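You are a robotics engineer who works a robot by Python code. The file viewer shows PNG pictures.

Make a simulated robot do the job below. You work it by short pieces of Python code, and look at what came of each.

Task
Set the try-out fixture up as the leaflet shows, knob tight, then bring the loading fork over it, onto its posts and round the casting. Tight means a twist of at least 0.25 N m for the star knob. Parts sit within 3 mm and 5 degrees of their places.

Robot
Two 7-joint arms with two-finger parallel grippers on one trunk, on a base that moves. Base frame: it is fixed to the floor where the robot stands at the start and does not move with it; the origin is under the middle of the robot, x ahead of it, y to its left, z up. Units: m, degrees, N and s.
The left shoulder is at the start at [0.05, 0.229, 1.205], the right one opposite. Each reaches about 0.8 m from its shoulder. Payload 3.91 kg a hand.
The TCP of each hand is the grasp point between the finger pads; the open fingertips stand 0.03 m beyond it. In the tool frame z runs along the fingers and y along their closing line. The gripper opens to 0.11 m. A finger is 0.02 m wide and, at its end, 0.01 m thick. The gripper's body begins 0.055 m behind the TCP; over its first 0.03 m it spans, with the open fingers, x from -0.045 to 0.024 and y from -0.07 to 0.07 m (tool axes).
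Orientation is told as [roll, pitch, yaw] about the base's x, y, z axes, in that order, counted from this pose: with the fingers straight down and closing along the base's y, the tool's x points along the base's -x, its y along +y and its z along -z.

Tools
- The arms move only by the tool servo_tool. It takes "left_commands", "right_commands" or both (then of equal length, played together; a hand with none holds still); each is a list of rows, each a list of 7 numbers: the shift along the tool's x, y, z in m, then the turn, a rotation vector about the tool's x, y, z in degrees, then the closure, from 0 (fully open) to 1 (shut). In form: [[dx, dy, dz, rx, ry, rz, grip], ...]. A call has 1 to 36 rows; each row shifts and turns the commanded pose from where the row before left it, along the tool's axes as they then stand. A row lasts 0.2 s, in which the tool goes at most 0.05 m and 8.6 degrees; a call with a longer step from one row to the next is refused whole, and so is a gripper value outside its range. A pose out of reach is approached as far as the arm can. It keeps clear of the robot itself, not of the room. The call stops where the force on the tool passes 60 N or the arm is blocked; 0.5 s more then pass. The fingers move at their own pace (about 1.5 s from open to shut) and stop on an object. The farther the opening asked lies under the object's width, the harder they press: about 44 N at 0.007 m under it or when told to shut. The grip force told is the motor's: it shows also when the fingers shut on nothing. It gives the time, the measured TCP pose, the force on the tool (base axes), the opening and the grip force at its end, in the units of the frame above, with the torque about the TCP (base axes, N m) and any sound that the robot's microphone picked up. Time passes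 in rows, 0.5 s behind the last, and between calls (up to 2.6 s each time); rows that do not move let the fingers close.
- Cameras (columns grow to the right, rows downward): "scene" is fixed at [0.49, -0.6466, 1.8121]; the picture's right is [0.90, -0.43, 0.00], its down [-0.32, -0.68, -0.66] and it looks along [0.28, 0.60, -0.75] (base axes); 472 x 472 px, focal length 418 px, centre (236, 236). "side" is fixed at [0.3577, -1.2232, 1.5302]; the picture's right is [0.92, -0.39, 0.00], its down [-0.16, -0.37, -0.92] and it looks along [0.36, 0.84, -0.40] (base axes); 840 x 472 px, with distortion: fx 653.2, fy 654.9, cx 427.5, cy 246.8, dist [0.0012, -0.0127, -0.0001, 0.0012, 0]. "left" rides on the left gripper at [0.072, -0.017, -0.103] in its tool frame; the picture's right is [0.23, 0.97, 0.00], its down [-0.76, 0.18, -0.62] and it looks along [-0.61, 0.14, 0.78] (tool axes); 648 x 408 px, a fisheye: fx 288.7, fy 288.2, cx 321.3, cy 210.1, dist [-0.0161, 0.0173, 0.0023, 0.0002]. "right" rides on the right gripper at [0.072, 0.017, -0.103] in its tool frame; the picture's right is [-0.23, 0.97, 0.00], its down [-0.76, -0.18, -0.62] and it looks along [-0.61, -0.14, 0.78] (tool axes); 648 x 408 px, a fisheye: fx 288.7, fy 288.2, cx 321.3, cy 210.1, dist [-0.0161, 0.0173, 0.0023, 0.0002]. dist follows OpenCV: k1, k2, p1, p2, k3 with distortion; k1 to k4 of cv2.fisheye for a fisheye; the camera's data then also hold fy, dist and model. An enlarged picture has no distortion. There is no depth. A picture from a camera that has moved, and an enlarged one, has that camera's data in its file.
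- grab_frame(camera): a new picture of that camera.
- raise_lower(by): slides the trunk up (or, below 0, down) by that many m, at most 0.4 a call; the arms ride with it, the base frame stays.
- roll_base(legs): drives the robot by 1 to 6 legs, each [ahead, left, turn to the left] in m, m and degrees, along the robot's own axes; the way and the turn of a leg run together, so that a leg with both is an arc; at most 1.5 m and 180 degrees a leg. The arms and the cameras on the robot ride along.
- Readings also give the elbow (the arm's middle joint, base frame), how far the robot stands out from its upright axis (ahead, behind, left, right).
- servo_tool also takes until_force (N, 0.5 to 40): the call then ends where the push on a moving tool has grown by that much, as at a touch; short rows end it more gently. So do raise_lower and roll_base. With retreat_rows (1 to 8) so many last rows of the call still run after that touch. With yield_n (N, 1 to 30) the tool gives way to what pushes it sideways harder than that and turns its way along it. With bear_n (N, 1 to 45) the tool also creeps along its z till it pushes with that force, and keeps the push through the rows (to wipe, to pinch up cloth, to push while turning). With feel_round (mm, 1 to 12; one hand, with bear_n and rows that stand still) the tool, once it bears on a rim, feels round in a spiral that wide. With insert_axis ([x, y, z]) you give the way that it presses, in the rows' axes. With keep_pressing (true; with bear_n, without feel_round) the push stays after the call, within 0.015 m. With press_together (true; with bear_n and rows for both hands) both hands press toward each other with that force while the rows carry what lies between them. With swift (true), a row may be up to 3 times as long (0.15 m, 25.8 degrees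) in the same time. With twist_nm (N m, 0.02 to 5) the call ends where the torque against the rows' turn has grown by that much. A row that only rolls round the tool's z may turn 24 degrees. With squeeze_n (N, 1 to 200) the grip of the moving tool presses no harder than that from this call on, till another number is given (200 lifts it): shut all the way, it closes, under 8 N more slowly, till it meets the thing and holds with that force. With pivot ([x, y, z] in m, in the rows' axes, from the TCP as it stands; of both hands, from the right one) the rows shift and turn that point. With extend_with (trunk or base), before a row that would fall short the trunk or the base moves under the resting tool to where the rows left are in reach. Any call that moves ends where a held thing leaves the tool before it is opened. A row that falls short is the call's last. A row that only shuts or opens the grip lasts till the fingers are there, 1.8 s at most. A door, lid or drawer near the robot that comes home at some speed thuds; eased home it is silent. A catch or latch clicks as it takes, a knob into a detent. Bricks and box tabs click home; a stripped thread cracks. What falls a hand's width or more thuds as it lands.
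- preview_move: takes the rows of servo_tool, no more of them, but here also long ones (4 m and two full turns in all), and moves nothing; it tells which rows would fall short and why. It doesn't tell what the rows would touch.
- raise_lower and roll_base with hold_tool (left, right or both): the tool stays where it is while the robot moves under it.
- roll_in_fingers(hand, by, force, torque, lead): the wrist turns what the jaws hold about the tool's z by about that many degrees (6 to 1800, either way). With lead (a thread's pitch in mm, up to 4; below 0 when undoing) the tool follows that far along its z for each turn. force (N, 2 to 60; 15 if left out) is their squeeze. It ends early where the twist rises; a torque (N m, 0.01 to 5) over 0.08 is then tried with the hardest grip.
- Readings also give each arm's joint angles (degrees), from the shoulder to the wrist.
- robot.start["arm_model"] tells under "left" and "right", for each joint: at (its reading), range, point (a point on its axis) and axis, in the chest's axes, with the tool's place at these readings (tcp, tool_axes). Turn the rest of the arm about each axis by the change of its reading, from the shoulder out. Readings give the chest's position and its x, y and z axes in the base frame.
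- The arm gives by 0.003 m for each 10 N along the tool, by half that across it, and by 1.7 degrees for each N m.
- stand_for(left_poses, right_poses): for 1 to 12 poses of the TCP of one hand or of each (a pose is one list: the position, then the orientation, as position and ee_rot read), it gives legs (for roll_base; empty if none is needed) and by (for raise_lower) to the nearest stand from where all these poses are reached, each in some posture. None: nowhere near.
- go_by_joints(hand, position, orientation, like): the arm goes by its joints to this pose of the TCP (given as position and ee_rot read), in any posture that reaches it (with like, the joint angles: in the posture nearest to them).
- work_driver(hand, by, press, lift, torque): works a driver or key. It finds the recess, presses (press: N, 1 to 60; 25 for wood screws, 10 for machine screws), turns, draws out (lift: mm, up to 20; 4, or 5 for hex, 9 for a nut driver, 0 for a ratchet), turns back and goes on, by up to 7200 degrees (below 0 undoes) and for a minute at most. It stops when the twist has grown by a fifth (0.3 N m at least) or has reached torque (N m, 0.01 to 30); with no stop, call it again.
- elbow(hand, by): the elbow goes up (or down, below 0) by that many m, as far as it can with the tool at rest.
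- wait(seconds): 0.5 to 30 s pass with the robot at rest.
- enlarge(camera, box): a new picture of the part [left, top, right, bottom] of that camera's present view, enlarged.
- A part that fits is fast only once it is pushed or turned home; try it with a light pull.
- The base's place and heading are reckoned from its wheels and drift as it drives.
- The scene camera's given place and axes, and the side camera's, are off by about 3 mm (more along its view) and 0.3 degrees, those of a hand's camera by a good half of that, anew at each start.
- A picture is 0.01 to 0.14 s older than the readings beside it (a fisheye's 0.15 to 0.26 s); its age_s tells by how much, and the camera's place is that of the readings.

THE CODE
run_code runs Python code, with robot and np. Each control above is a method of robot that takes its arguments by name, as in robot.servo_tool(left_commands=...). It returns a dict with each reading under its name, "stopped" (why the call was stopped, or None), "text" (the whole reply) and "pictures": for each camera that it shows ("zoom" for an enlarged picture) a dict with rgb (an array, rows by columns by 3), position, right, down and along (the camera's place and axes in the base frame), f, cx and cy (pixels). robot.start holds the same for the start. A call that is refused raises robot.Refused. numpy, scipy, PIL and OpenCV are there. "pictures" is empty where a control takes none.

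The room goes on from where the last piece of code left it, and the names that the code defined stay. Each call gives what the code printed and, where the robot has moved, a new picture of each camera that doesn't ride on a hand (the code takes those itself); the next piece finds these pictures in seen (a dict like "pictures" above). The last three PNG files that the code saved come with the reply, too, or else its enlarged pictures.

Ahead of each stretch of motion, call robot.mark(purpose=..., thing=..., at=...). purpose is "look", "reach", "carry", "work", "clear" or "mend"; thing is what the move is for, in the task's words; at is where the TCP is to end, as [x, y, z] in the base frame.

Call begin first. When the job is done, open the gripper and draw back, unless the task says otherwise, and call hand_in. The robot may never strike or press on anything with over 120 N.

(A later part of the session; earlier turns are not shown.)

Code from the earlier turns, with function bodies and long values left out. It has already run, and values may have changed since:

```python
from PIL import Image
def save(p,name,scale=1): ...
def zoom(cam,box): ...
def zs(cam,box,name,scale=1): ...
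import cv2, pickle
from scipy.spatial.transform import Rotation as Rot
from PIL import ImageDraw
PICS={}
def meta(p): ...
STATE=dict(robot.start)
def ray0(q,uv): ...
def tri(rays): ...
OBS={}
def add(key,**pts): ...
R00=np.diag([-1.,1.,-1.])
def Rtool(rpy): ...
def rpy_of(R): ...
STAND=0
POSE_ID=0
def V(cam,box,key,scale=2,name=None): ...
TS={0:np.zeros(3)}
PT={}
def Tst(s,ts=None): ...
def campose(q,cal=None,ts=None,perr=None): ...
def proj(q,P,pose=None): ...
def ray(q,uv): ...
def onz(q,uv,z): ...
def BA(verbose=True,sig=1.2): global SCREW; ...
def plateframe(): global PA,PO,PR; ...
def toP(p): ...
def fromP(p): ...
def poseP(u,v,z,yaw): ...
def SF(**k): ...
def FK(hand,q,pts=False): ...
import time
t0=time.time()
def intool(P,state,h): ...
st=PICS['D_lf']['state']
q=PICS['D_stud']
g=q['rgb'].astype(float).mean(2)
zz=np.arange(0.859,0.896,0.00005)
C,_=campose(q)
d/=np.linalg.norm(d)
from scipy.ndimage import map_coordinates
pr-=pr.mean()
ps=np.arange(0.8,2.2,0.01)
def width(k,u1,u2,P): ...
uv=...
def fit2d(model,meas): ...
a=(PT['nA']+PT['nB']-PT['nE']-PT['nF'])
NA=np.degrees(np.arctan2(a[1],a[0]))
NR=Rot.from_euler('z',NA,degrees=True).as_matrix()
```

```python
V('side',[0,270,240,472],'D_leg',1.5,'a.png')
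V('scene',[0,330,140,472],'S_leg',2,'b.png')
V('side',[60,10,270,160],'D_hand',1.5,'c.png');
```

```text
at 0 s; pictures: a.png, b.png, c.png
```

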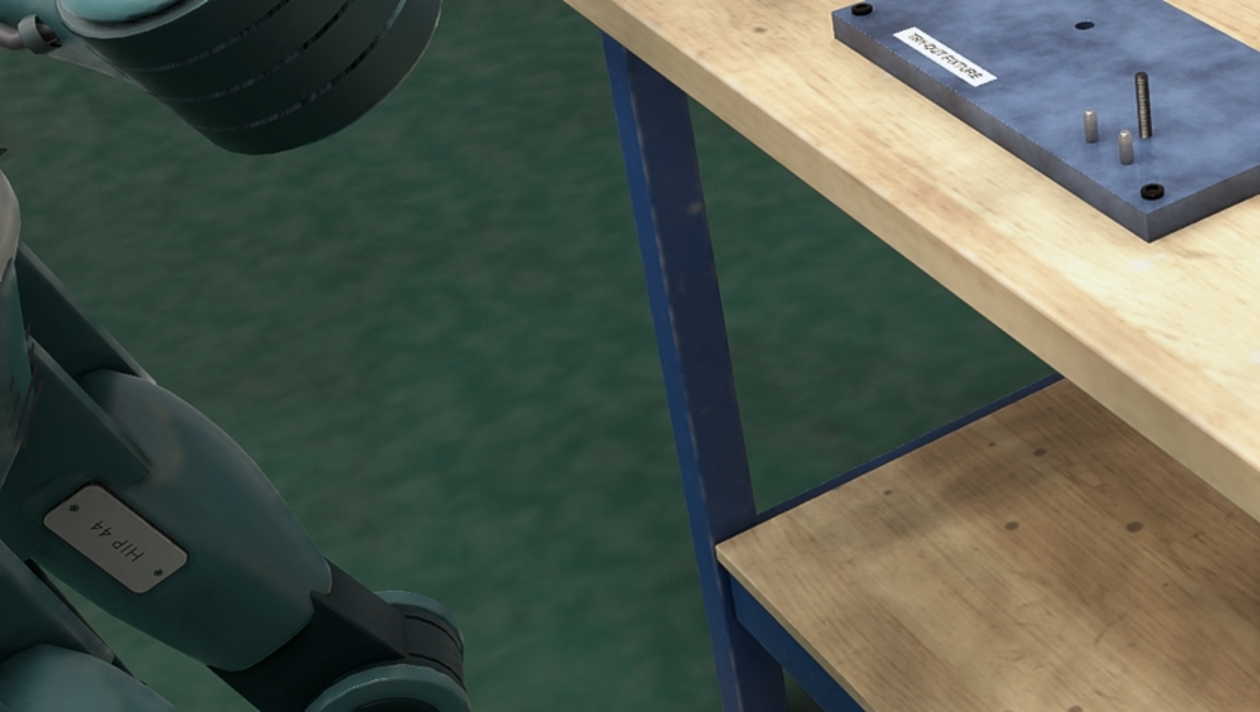

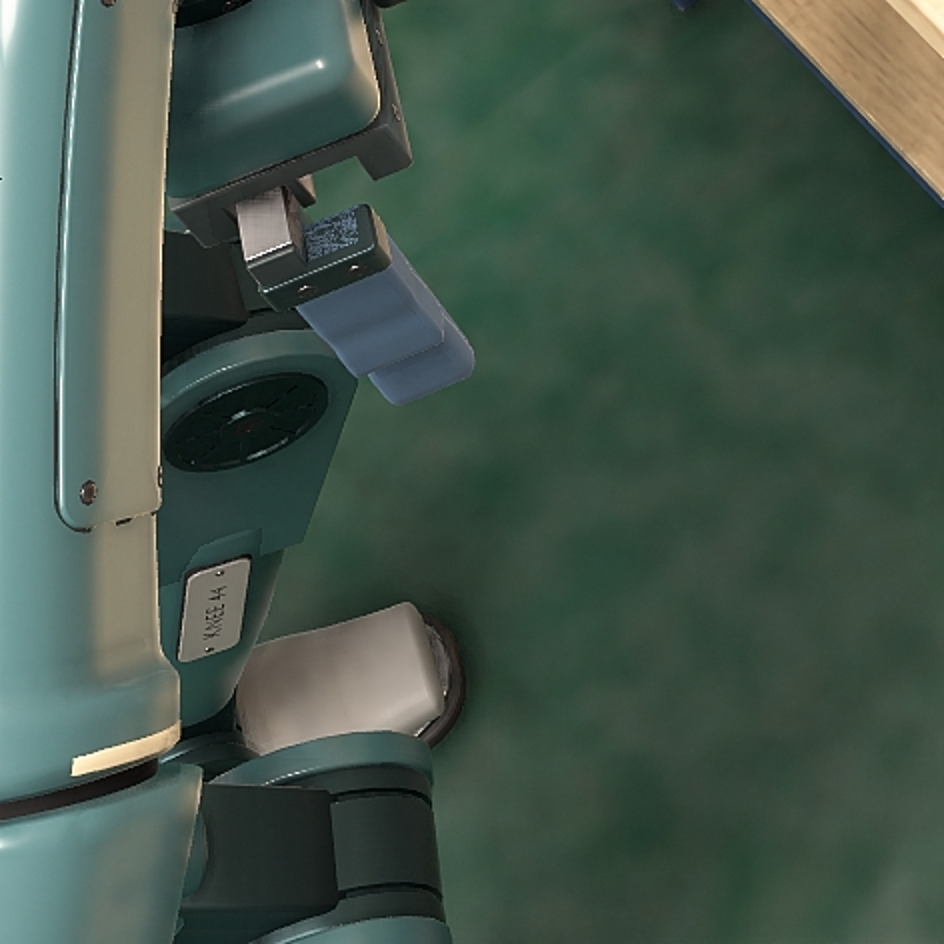

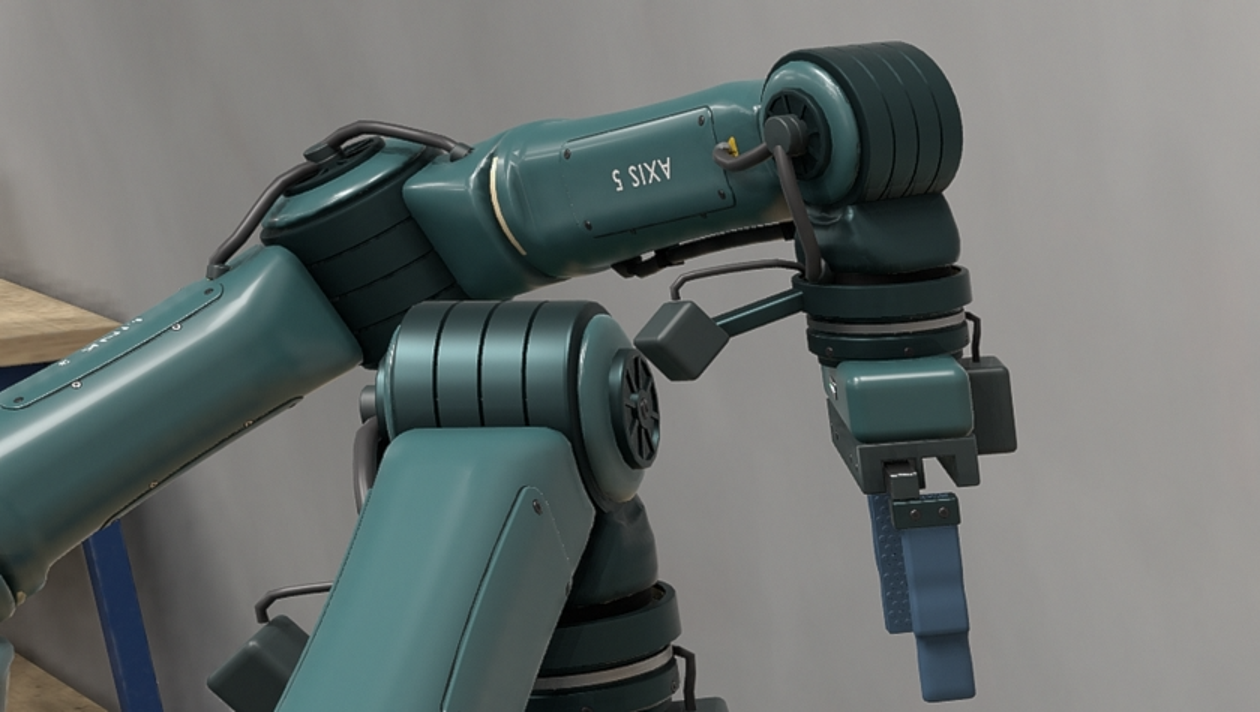

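```python
def Rz(a): return Rot.from_euler('z',a,degrees=True).as_matrix()
def rep2w(p,R=None):
    A,b=Tst(STAND); return (A@np.asarray(p)+b) if R is None else (A@np.asarray(p)+b,A@R)
def w2rep(p,R=None):
    A,b=Tst(STAND); return A.T@(np.asarray(p)-b) if R is None else (A.T@(np.asarray(p)-b),A.T@R)
def handP(h='right',st=None):
    """measured hand pose in plate frame"""
    st=st or STATE; p,R=rep2w(st[h+'_position'],Rtool(st[h+'_ee_rot'])); return toP(p),PR.T@R
def yaw_of(R): return rpy_of(R)[2]
def show(r=None,h='right'):
    r=r or STATE; p,R=handP(h,r)
    print('t',r['time'],'stop',r['stopped'],'| P',p,'rpy',np.round(rpy_of(R),2),'F',np.round(PR.T@np.array(r[h+'_wrist_force']),1),'T',np.round(PR.T@np.array(r[h+'_torque']),2),'w',r[h+'_gripper_width'],'gf',r[h+'_grasp_force'])
    print('   q',r[h+'_joint angles'],'elbow',toP(rep2w(r[h+'_elbow'])),'chest z',r['chest position'][2])
    known=('time','left_','right_','trunk','robot x','stands','chest')
    ex=[l for l in r['text'].split('\n') if not l.startswith(known)]
    if ex: print('   ',ex)
def upd(r):
    global STATE,POSE_ID
    STATE=dict(r); POSE_ID+=1; return r
def curve(wps,rad):
    W=[np.array(w,float) for w in wps]; out=[W[0]]
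    def mlen(d): return max(np.linalg.norm(d[:3]),abs(d[3])*0.005,1e-9)
    for i in range(1,len(W)-1):
        r=rad[i-1] if np.ndim(rad) else rad
        a,b=W[i-1]-W[i],W[i+1]-W[i]
        fa=min(r/mlen(a),0.5 if i>1 else 0.9); fb=min(r/mlen(b),0.5 if i<len(W)-2 else 0.9)
        A,B=W[i]+a*fa,W[i]+b*fb
        out+=list(np.linspace(out[-1],A,30)[1:])
        out+=[(1-t)**2*A+2*t*(1-t)*W[i]+t*t*B for t in np.linspace(0,1,30)[1:]]
    out+=list(np.linspace(out[-1],W[-1],30)[1:]); return np.array(out)
def plan(p0,R0,wps,rad=0.05,v=0.04,w=7.8,acc=0.3,yaw0=None,tilt=(0,0),nmax=36):
    """poses (plate frame) from p0,R0 through wps=(u,v,z,yaw); yaw0 picks the branch of the start yaw"""
    e=rpy_of(R0); y0=e[2]
    ref=wps[0][3] if yaw0 is None else yaw0
    y0+=360*np.round((ref-y0)/360)
    T0=Rot.from_matrix(R0@(Rz(y0)@R00).T).as_rotvec(); T1=np.radians([tilt[0],tilt[1],0])
    Cv=curve([[*p0,y0]]+[list(x) for x in wps],rad); d=np.diff(Cv,axis=0)
    ds=np.maximum(np.linalg.norm(d[:,:3],axis=1)/v,np.abs(d[:,3])/w)+1e-9; S=np.r_[0,np.cumsum(ds)]; L=S[-1]
    n=1
    while True:
        k=np.arange(n)+0.5; sp=np.minimum(1,np.minimum(k,n-k)*acc+0.05)
        if sp.sum()>=L: break
        n+=1
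    s=np.cumsum(sp)/sp.sum()*L
    X=np.stack([np.interp(s,S,Cv[:,j]) for j in range(4)],1)
    return [(x[:3],Rot.from_rotvec(T0+(T1-T0)*min(1,si/L*1.5)).as_matrix()@Rz(x[3])@R00) for x,si in zip(X,s)]
def torows(p0,R0,poses,grip):
    rows=[]; p,R=p0,R0
    for i,(pn,Rn) in enumerate(poses):
        g=grip[i] if np.ndim(grip) else grip
        rows.append([float(x) for x in [*(R.T@(pn-p)),*Rot.from_matrix(R.T@Rn).as_rotvec(degrees=True),g]]); p,R=pn,Rn
    return rows
def clos(width): return float(np.clip(1-width/0.11,0,1))
def legs_to(start,wps):
    legs=[]; x=np.array(start,float)
    for w in wps:
        w=np.array(w,float); t=np.radians(w[2]-x[2]); d=Rz(-x[2])[:2,:2]@(w[:2]-x[:2])
        M=np.eye(2) if abs(t)<1e-6 else np.array([[np.sin(t),-(1-np.cos(t))],[1-np.cos(t),np.sin(t)]])/t
        a=np.linalg.solve(M,d); legs.append([float(a[0]),float(a[1]),float(np.degrees(t))]); x=w
    return legs
def baseP():
    b=STATE['robot x, y, heading']; p=toP(rep2w([b[0],b[1],0])); return np.array([p[0],p[1],b[2]+np.degrees(TS[STAND][2])-PA])
def prev_at(stand,wps,by=0):
    # preview in the robot's own frame, as if it stood at `stand`
    p=np.array(robot.start['right_position']); R=Rtool(robot.start['right_ee_rot']); poses=[]; y=0
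    for u,v,z,yaw in wps:
        pp=Rz(-stand[2])@(np.array([u,v,z-by])-np.array([stand[0],stand[1],0])); yn=yaw-stand[2]
        n=int(abs(yn-y)//90)+1; last=poses[-1][0] if poses else p
        for k in range(1,n+1): poses.append((last+(pp-last)*k/n,Rz(y+(yn-y)*k/n)@R00))
        y=yn
    return robot.preview_move(right_commands=torows(p,R,poses,0))['text']
SA=(-0.10,0.89,25); SB=(-0.425,-0.32,68)
print(prev_at(SA,[(0.466,0.405,0.98,-82),(0.466,0.405,0.875,-82),(0.466,0.405,0.95,-82)]))
print(prev_at(SB,[(0.005,-0.106,1.0,-180),(0.005,-0.106,0.895,-180),(0.005,-0.106,0.98,-180),(0.378,-0.416,0.97,-177),(0.378,-0.416,0.88,-177)]))
print(prev_at(SB,[(0.205,-0.315,0.9,-90),(0.025,-0.107,0.93,-90),(0.22,0.036,1.0,26),(0.22,0.036,0.94,26),(0.025,-0.107,1.0,-90),(0.025,0.135,0.96,-90),(0.187,-0.517,0.92,-177)]))
print(baseP(),legs_to(baseP(),[(-0.48,0.85,8),SA]))
```

```text
every row is in reach
every row is in reach
every row is in reach
[ -0.6005   0.1384 -21.2826] [[0.03780927884156413, 0.7286222194544258, 29.282596546674334], [0.3770938100437318, -0.0698288993623359, 17.0]]
at 0 s; pictures: scene, side
```

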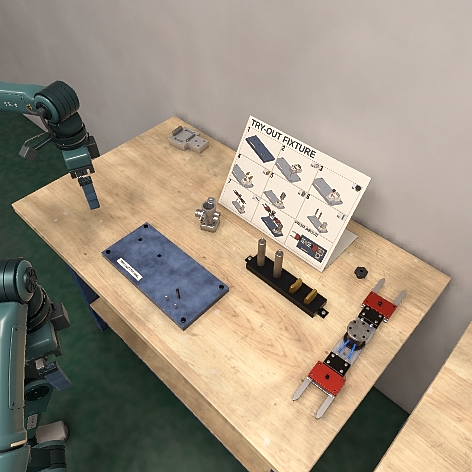

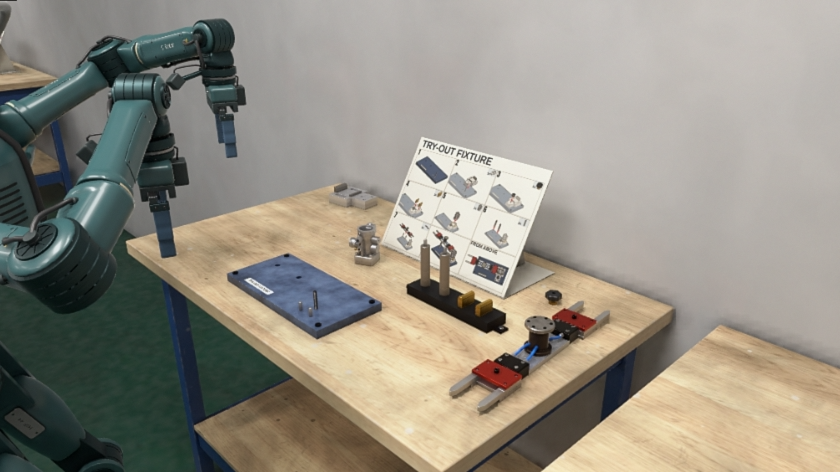

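```python
V('side',[452,284,498,322],'D_jaw',1.5,'a.png')
V('scene',[284,272,322,310],'S_jaw',2.2,'b.png')
V('side',[490,252,512,286],'D_ab',1.5); V('side',[478,256,512,286],'D_ab',1.5,'c.png');
```

```text
at 0 s; pictures: a.png, b.png, c.png
```

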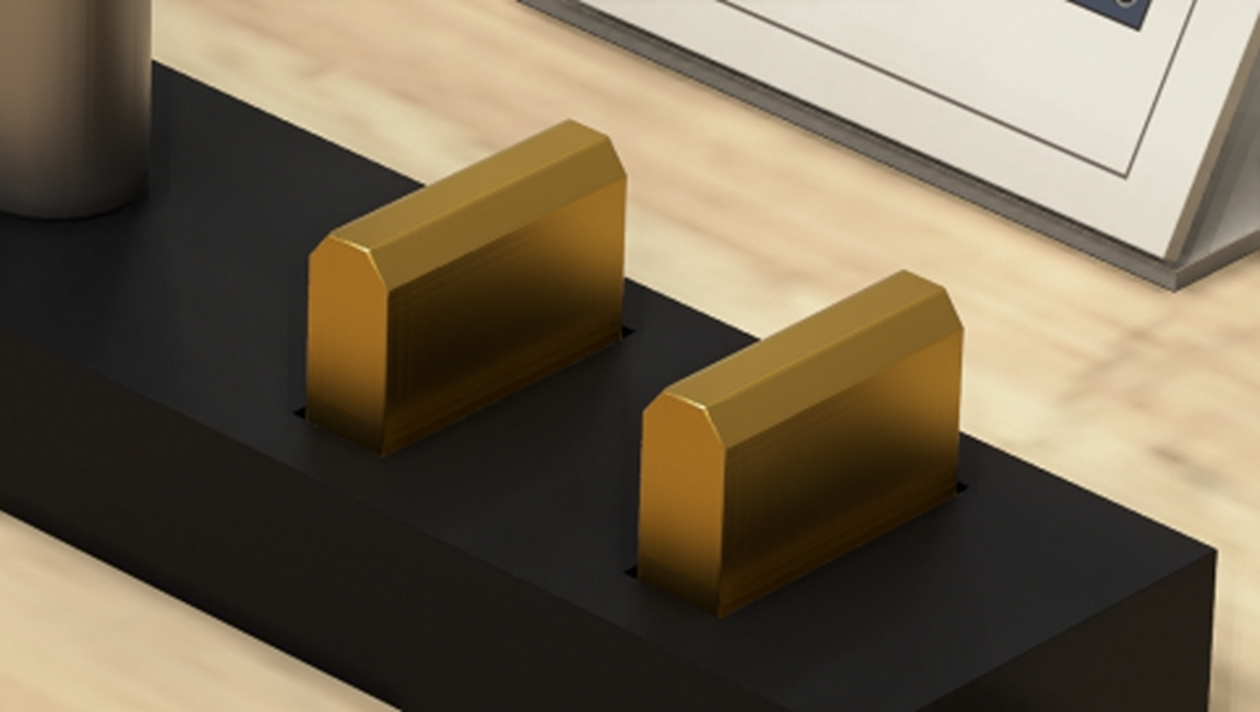

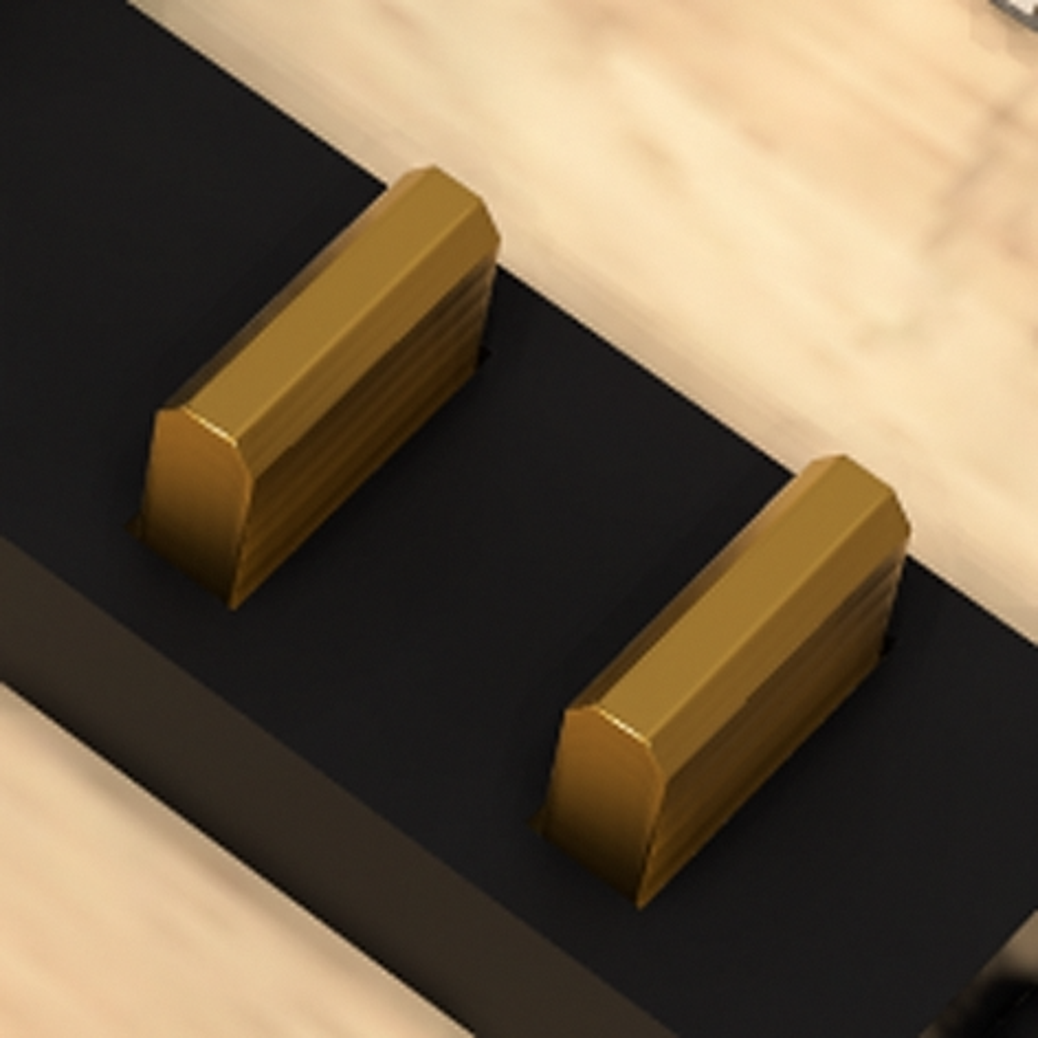

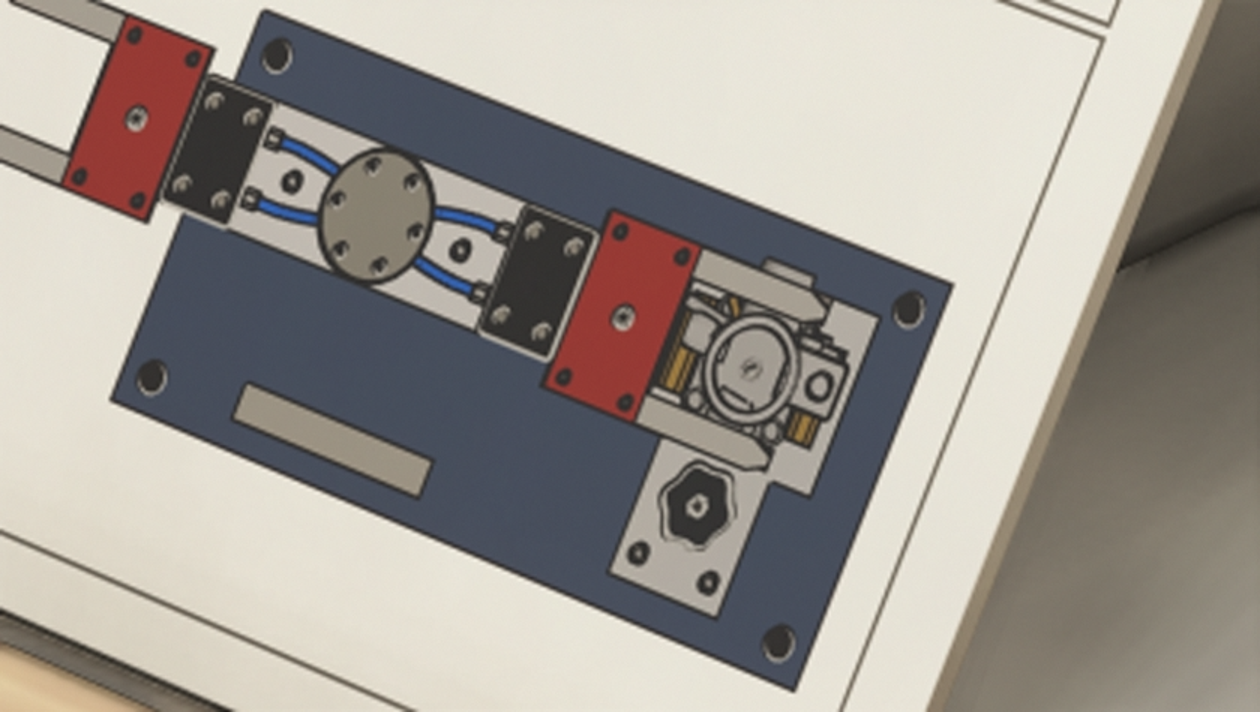

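```python
zs('side',[398,186,436,220],'a.png',1.5)
zs('side',[438,200,474,236],'b.png',1.5)
zs('side',[478,212,520,250],'c.png',1.5);
```

```text
at 0 s; pictures: a.png, b.png, c.png
```

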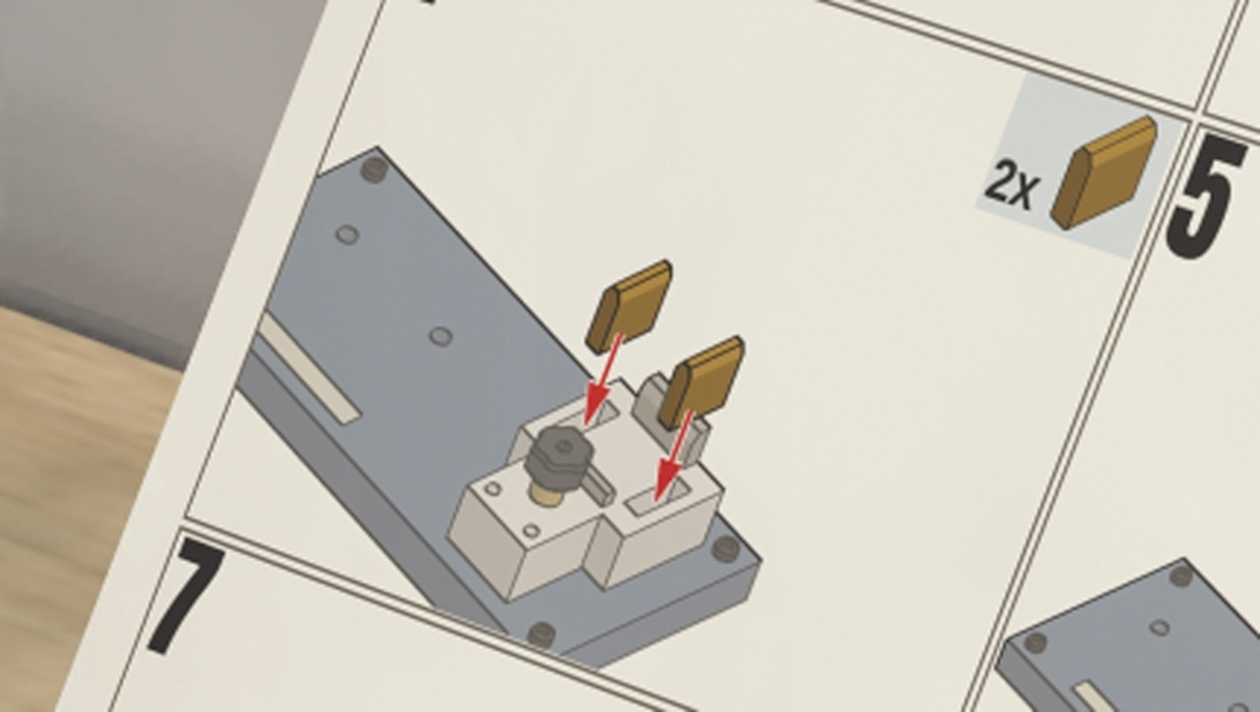

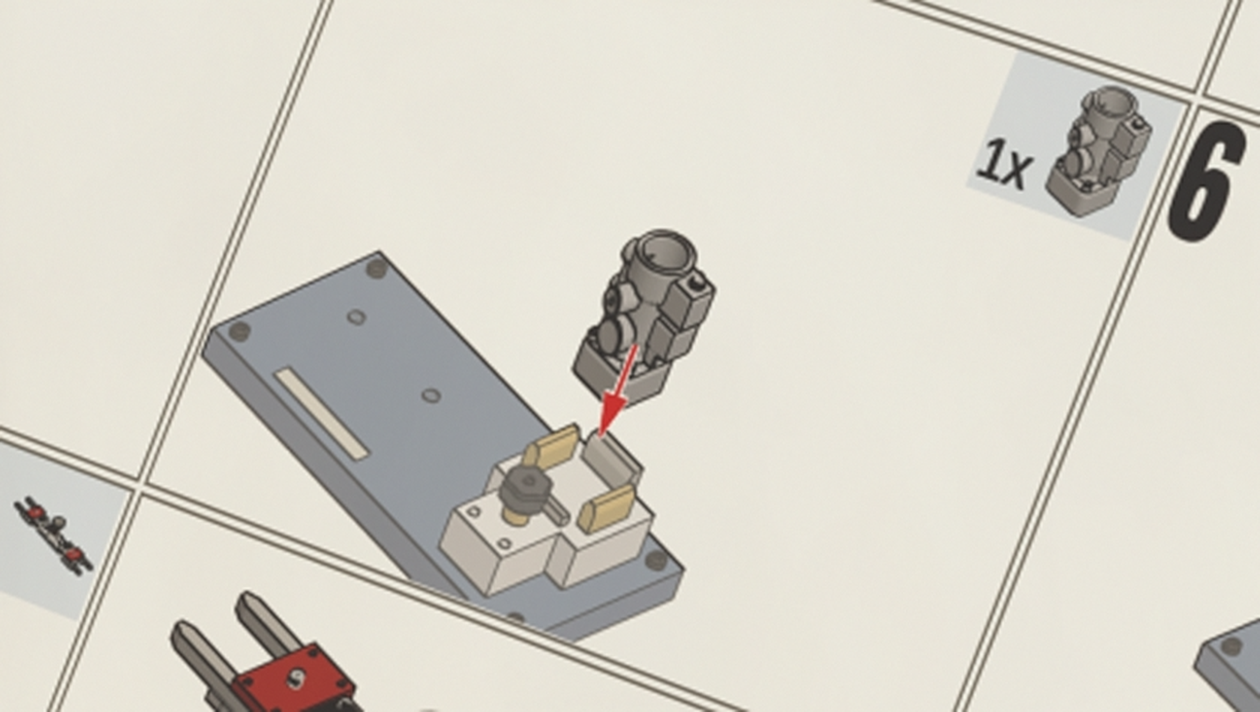

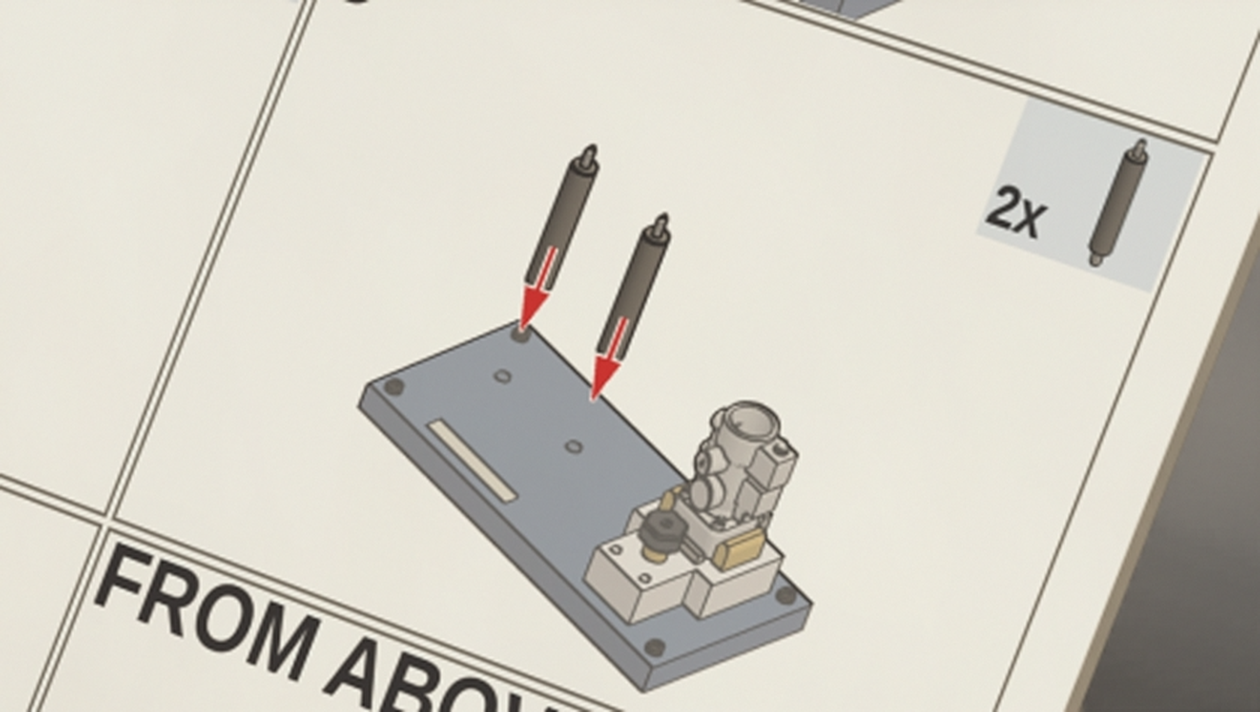

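```python
for n in ['j1a','j1b','j1c','j1d','j2a','j2b','j2c','j2d']: OBS.pop(n); PT.pop(n)
add('D_jaw',j1a=(331,235),j1b=(371,252),j1c=(570,119),j1d=(609,136),j1e=(309,256),j1f=(388,291),j1g=(627,177),j2a=(667,390),j2b=(707,407),j2c=(905,269),j2d=(945,287),j2e=(643,411),j2f=(725,447),j2g=(964,330))
add('S_jaw',j1a=(184,406),j1b=(238,444),j1c=(432,165),j1d=(485,202),j1e=(157,412),j1f=(253,483),j1g=(501,240),j2a=(596,706),j2b=(652,747),j2c=(843,454),j2d=(897,492),j2e=(566,711),j2f=(666,784),j2g=(912,531))
PICS['D_jaw']['sig']=2; PICS['S_jaw']['sig']=2
BA(); plateframe()
for n in PT:
    if n[0]=='j': print(n,toP(PT[n]))
def mark(purpose,thing,p): robot.mark(purpose=purpose,thing=thing,at=[float(x) for x in w2rep(fromP(p[:3]))])
mark('reach','nest block of the fixture',(0.466,0.405,0.875))
r=upd(robot.roll_base(legs=legs_to(baseP(),[(-0.48,0.85,8),SA])))
STAND=1; TS[1]=np.zeros(3)
print(r['text']); print(baseP()); show()
```

```text
rms 0.6479466581161394 screw [ 0.0056  0.0165 -0.0477] TS {0: array([0., 0., 0.])}
scene [ 1.4 -2.3 -2.6] [ 0.01 -0.17 -0.4 ]
side [ 0.5  1.8 -1.3] [-0.03 -0.18  0.03]
left [ 0.3  1.6 -1.1] [-0.07  0.08 -0.07]
right [-0.4 -1.5  2.1] [-0.05  0.08  0.09]
[(('cBr', 'S_cast'), array([-1.8, -3.7]))]
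j1a [ 0.1855 -0.3122  0.8847]
j1b [ 0.1851 -0.3189  0.8853]
j1c [ 0.2248 -0.3123  0.8851]
j1d [ 0.2243 -0.319   0.8856]
j1e [ 0.1852 -0.3094  0.8811]
j1f [ 0.1849 -0.3216  0.8814]
j1g [ 0.2247 -0.3215  0.8812]
j2a [ 0.1853 -0.3626  0.885 ]
j2b [ 0.1844 -0.3694  0.886 ]
j2c [ 0.2247 -0.3626  0.8852]
j2d [ 0.2243 -0.3691  0.8857]
j2e [ 0.1849 -0.3597  0.8814]
j2f [ 0.1846 -0.3718  0.8818]
j2g [ 0.2247 -0.3716  0.8811]
time: 8.9
left_position: [0.4364, 1.3259, 1.2086]
left_ee_rot: [0.0, -0.1, 46.6]
left_wrist_force: [-0.8, 0.1, -0.8]
left_torque: [0.04, -0.01, 0.01]
left_gripper_width: 0.1099
left_grasp_force: 0.1
left_joint angles: [116.1, 26.7, -93.9, 79.4, -68.4, 101.8, -125.8]
left_elbow: [0.1452, 1.3488, 1.3298]
right_position: [0.5903, 0.9846, 1.1668]
right_ee_rot: [0.0, -0.1, 46.5]
right_wrist_force: [0.7, 0.5, -0.1]
right_torque: [0.0, 0.01, -0.01]
right_gripper_width: 0.1101
right_grasp_force: 0.0
right_joint angles: [92.6, 54.2, -61.5, 120.4, -71.9, 115.2, -109.4]
right_elbow: [0.6937, 0.7348, 1.2225]
trunk travel left (down, up): [-0.425, 0.078]
robot x, y, heading: [0.1883, 0.8824, 46.6]
stands out: [0.54, 0.295, 0.415, 0.539]
chest position: [0.1861, 0.8815, 1.2039]
chest axes: [[0.6887, 0.725, 0.0008], [-0.725, 0.6887, -0.0001], [-0.0006, -0.0005, 1.0]]
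[-0.1095  0.8935 25.6122]
t 8.9 stop None | P [0.3025 0.845  1.1668] rpy [ 0.   -0.1  25.51] F [ 0.8  0.2 -0.1] T [ 0.    0.01 -0.01] w 0.1101 gf 0.0
   q [92.6, 54.2, -61.5, 120.4, -71.9, 115.2, -109.4] elbow [0.3095 0.5747 1.2225] chest z 1.2039
at 9 s; pictures: scene, side
```

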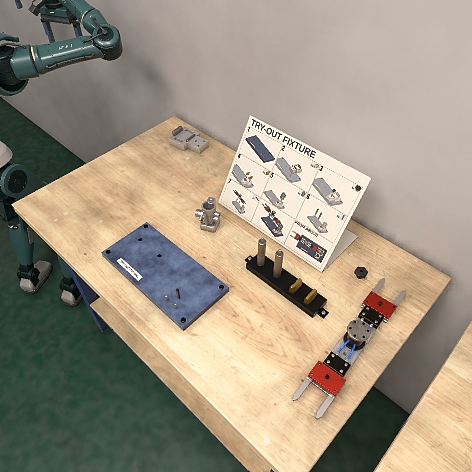

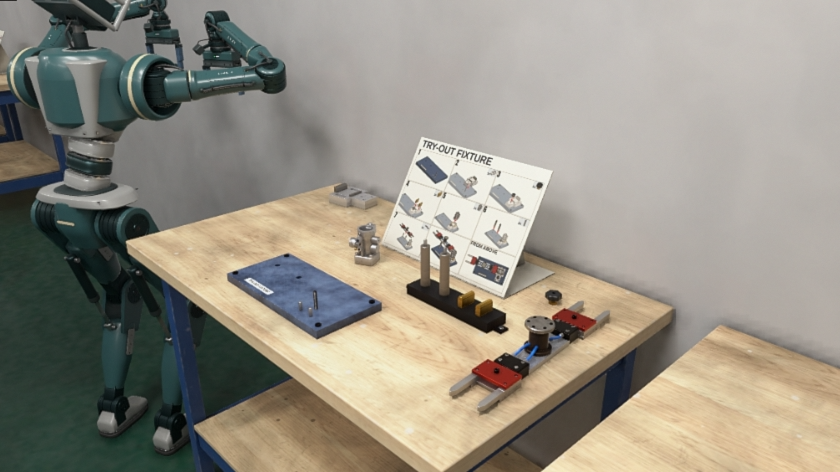

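```python
def fish(h='right',name='a.png',scale=2):
    p=robot.grab_frame(camera=h)['pictures'][h]
    if name: save(p,name,scale)
    return p
def fproj(p,Pw):
    X=np.array([p['right'],p['down'],p['along']])@(w2rep(Pw)-p['position'])
    uv,_=cv2.fisheye.projectPoints(X.reshape(1,1,3),np.zeros(3),np.zeros(3),np.array([[p['f'],0,p['cx']],[0,p['fy'],p['cy']],[0,0,1.]]),np.array(p['dist']))
    return uv.ravel()
p=fish()
for n in('nS','nA','pBL','pFL','h1','cRim'): print(n,fproj(p,PT[n]))
```

```text
nS [ 68.3792 137.0604]
nA [ 94.198  110.4863]
pBL [ -6.12   -49.3806]
pFL [  -2.852  -137.7823]
h1 [-18.5273 -74.7274]
cRim [-61.4466  35.1226]
at 9 s; pictures: a.png
```

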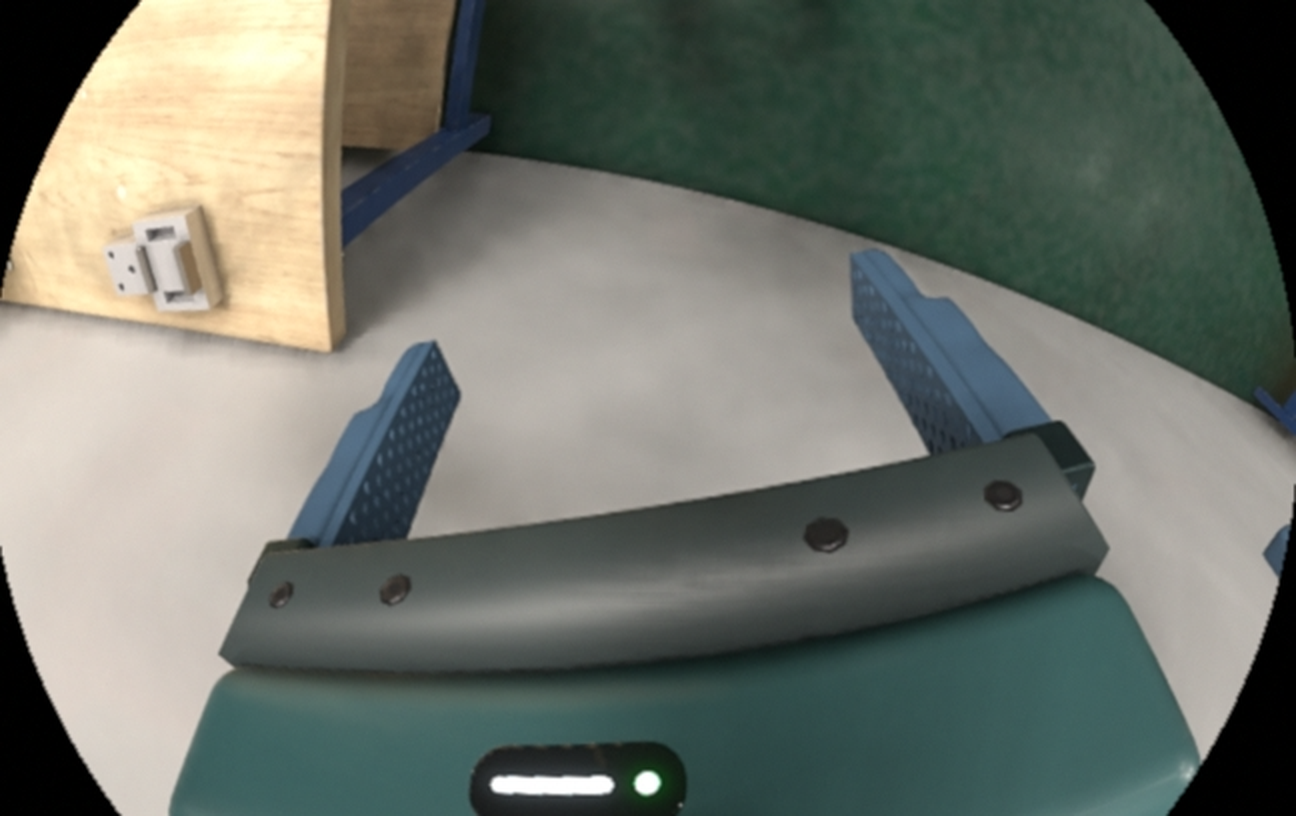

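```python
def overlay(key,names,name,extra=None):
    q=PICS[key]; im=Image.fromarray(q['rgb']); d=ImageDraw.Draw(im)
    items=[(n,PT[n]) for n in names]+list((extra or {}).items())
    for n,P in items:
        u,v=proj(q,P)
        d.line([u-5,v,u+5,v],fill=(255,0,0)); d.line([u,v-5,u,v+5],fill=(255,0,0)); d.text((u+6,v+4),n,fill=(255,0,0))
    im.save(name)
V('right',[45,95,120,165],'R1_nest',2,'a.png')
V('side',[140,0,300,110],'D1_arm',1.5,'b.png');
```

```text
at 9 s; pictures: a.png, b.png
```

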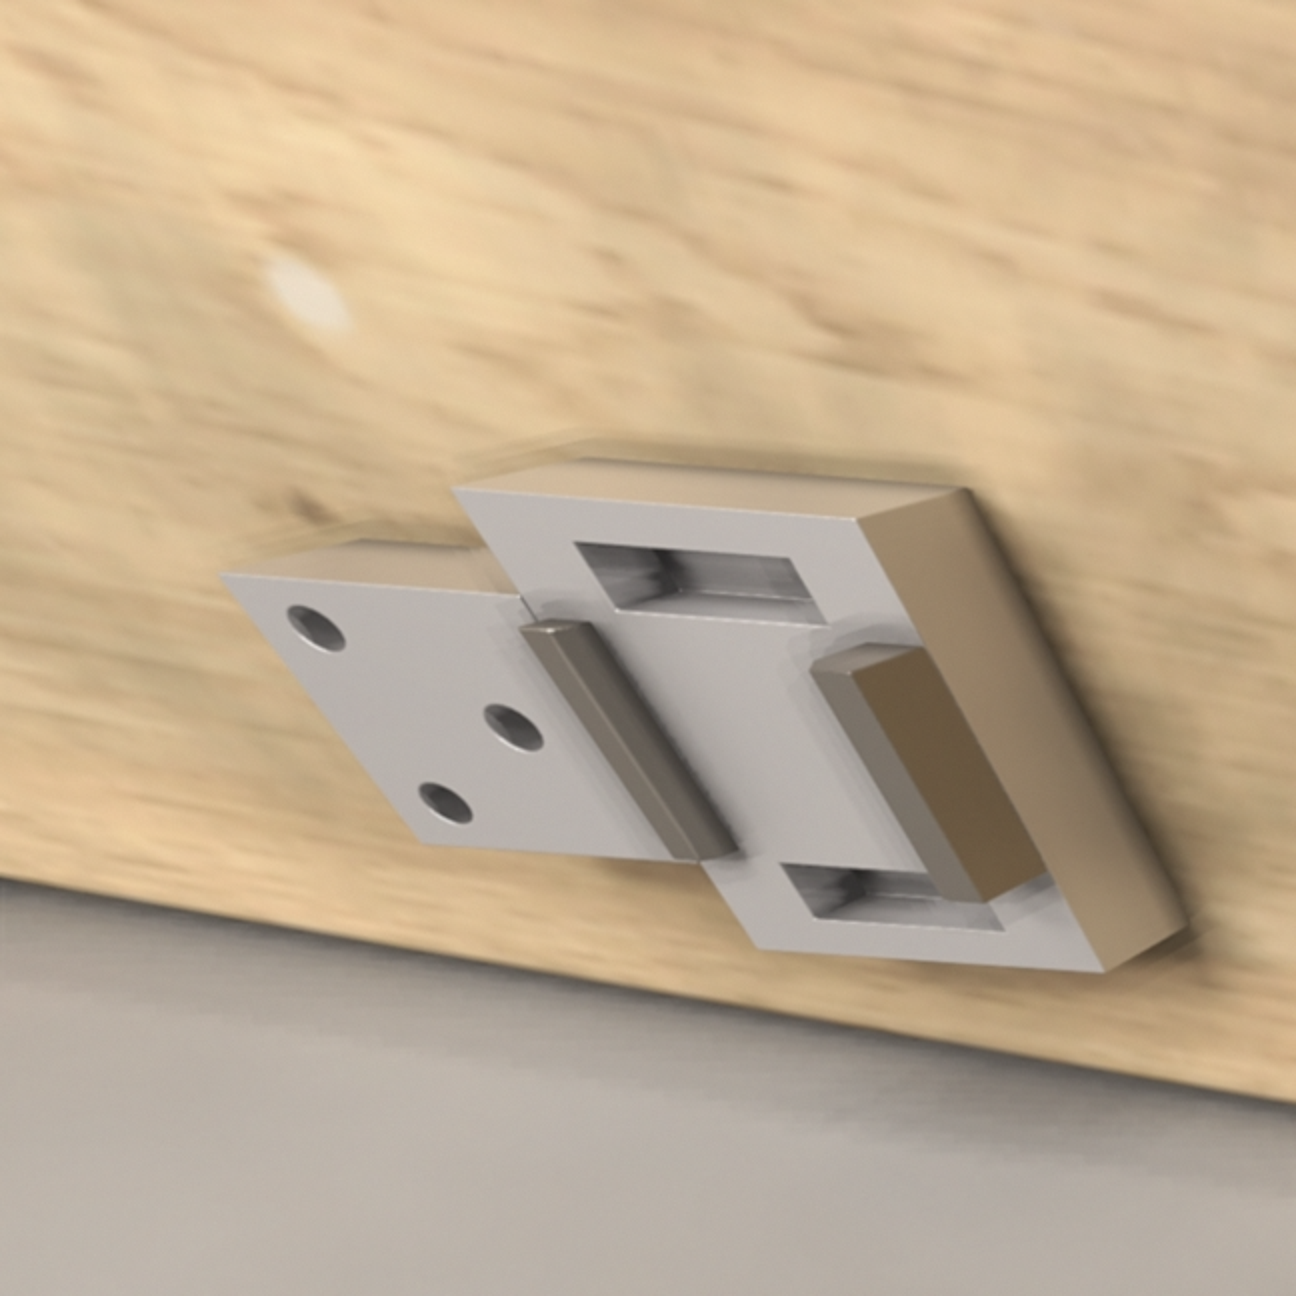

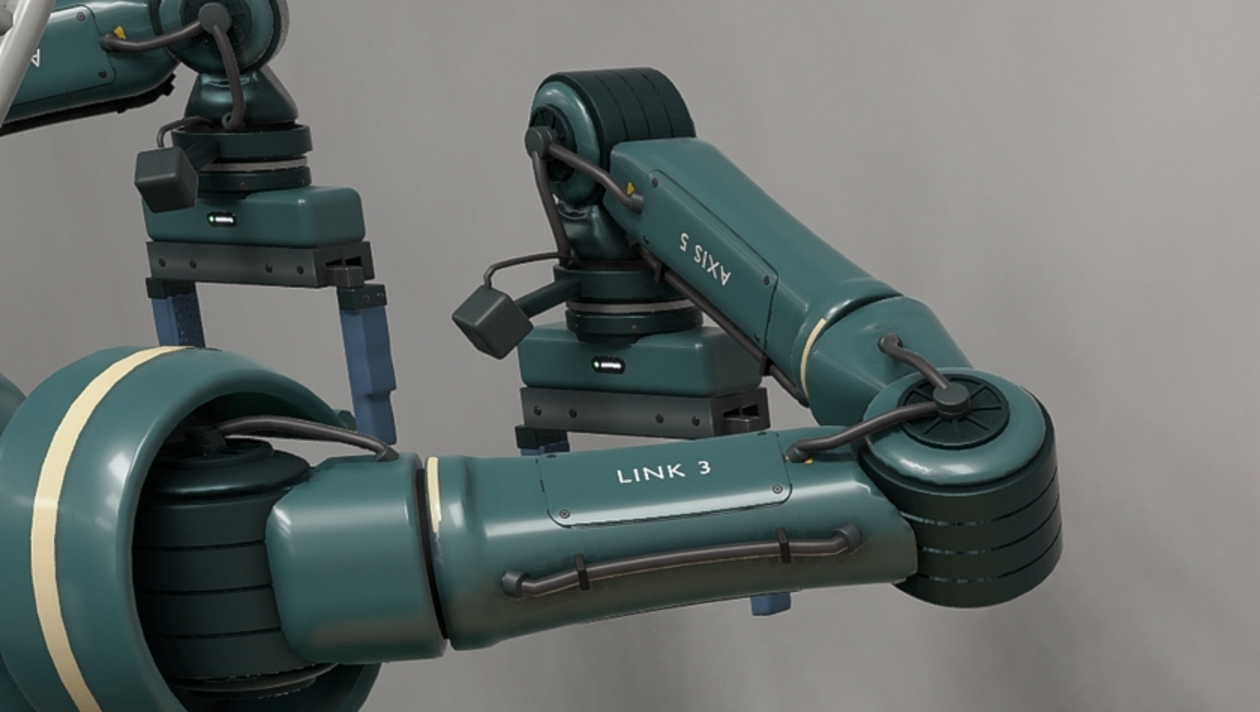

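```python
add('R1_nest',nA=(858,519),nB=(1104,971),nC=(453,488),nD=(759,948),nE=(219,575),nF=(423,843),nS=(514,727),nh1=(316,628),nh2=(446,803),s1a=(792,557),s1b=(830,625),s1c=(617,610),s1d=(574,542),s2b=(1005,931),nAb=(968,489),t3=(850,671))
PICS['R1_nest']['sig']=1.5
BA(); plateframe(); print(baseP())
NM={'nA':(95.4,47.6),'nB':(95.4,-47.6),'nC':(19.7,47.5),'nD':(19.7,-47.5),'nE':(-38.2,28),'nF':(-38.2,-28),'nS':(0,0),'nh1':(-26,18),'nh2':(-26,-18)}
def nestpose():
    t,th,e=fit2d([np.array(NM[n])/1000 for n in NM],[toP(PT[n]) for n in NM]); return t,th,e
t,th,e=nestpose(); print(t,th,e)
G=t+0.039*np.array([np.cos(np.radians(th)),np.sin(np.radians(th))]); print(G)
def go(wps,grip,h='right',start=None,dry=False,kw=None,**k):
    p0,R0=start or handP(h); poses=plan(p0,R0,wps,**k); 
    g=grip(len(poses)) if callable(grip) else grip
    rows=torows(p0,R0,poses,g)
    if dry:
        print(len(rows),'rows;',robot.preview_move(**{h+'_commands':rows[:36]})['text']); return rows
    assert len(rows)<=36,len(rows)
    r=upd(robot.servo_tool(**{h+'_commands':rows},**(kw or {}))); show(r,h); return r
wps=[(G[0]-0.015,G[1]+0.02,1.03,th-180+8),(G[0],G[1],0.945,th-180)]
go(wps,0,dry=True,yaw0=25,rad=0.08);
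```

```text
rms 0.6647964616221353 screw [ 0.0056  0.0164 -0.0481] TS {0: array([0., 0., 0.]), 1: array([ 0.0058,  0.0037, -0.0006])}
scene [ 0.9 -2.2 -2.4] [-0.03 -0.19 -0.4 ]
side [-0.1  1.6 -0.7] [-0.05 -0.2   0.03]
left [ 0.5  1.8 -1.3] [-0.05  0.08 -0.09]
right [-0.9 -1.2  3.7] [-0.11 -0.09  0.03]
[(('cS1', 'S_cast'), array([-0.2,  4. ])), (('cBr', 'S_cast'), array([-1.8, -3.6]))]
[-0.1028  0.8943 25.5959]
[0.4719 0.3673] 98.1227147765149 0.0005291475537245738
[0.4664 0.4059]
18 rows; every row is in reach
at 9 s; pictures: scene, side
```

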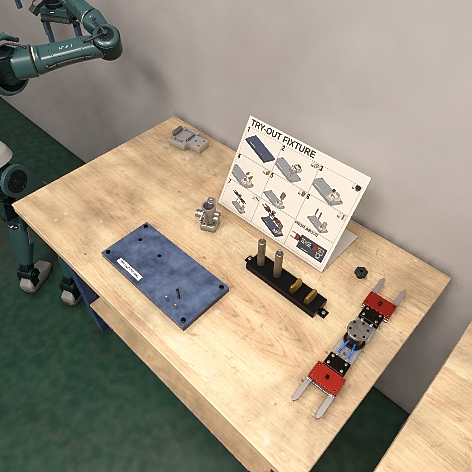

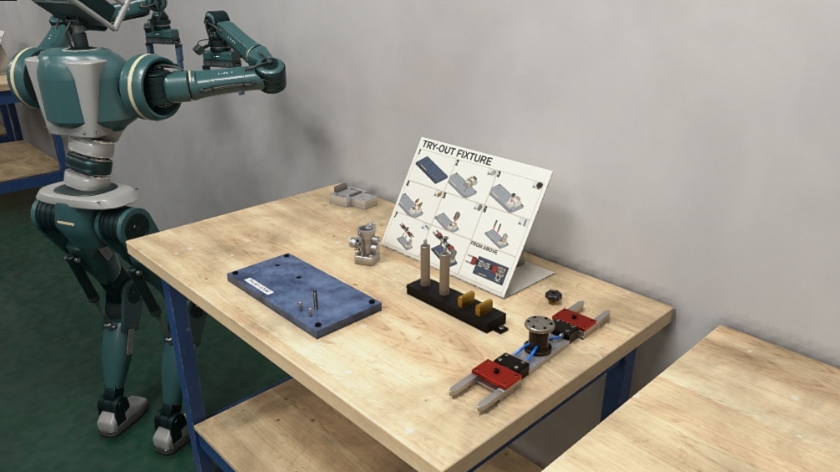

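```python
mark('reach','nest block of the fixture',(G[0],G[1],0.876))
go(wps,0,yaw0=25,rad=0.08)
p=fish(name=None)
def VH(key,P,half=60,name='a.png',h='right',scale=2,p=None):
    p=p or fish(h,None); u,v=fproj(p,P)
    b=[max(0,u-half),max(0,v-half),min(648,u+half),min(408,v+half)]
    return V(h,b,key,scale,name)
VH('R2_nest',fromP([G[0],G[1],0.865]),105)
def VF(cam,key,P,half,name,scale=None):
    q=dict(PICS['S_all' if cam=='scene' else 'D_all']); u,v=proj(q,P)/(2.5 if cam=='scene' else 1.5)
    if cam=='side':
        X=(np.asarray(P)-campose(q)[0])@campose(q)[1].T; u,v=427.5+653.2*X[0]/X[2],246.8+654.9*X[1]/X[2]
    W,H=(472,472) if cam=='scene' else (840,472)
    return V(cam,[max(0,u-half),max(0,v-half),min(W,u+half),min(H,v+half)],key,scale or (2.5 if cam=='scene' else 1.5),name)
VF('side','D2',fromP([G[0],G[1],0.94]),40,'b.png'); VF('scene','S2',fromP([G[0],G[1],0.93]),40,'c.png');
```

```text
t 13.0 stop None | P [0.4675 0.4051 0.9457] rpy [ -0.1  -0.1 -81.7] F [-1.2  0.4  0.6] T [ 0.01  0.02 -0.01] w 0.1101 gf 0.1
   q [64.2, 93.6, -80.2, 68.1, -82.5, 75.8, -99.1] elbow [0.1769 0.4297 1.2077] chest z 1.2019
    ["right joints allow a turn about the tool's z of: [270.0, -70.0]"]
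at 13 s; pictures: scene, side, a.png, b.png, c.png
```

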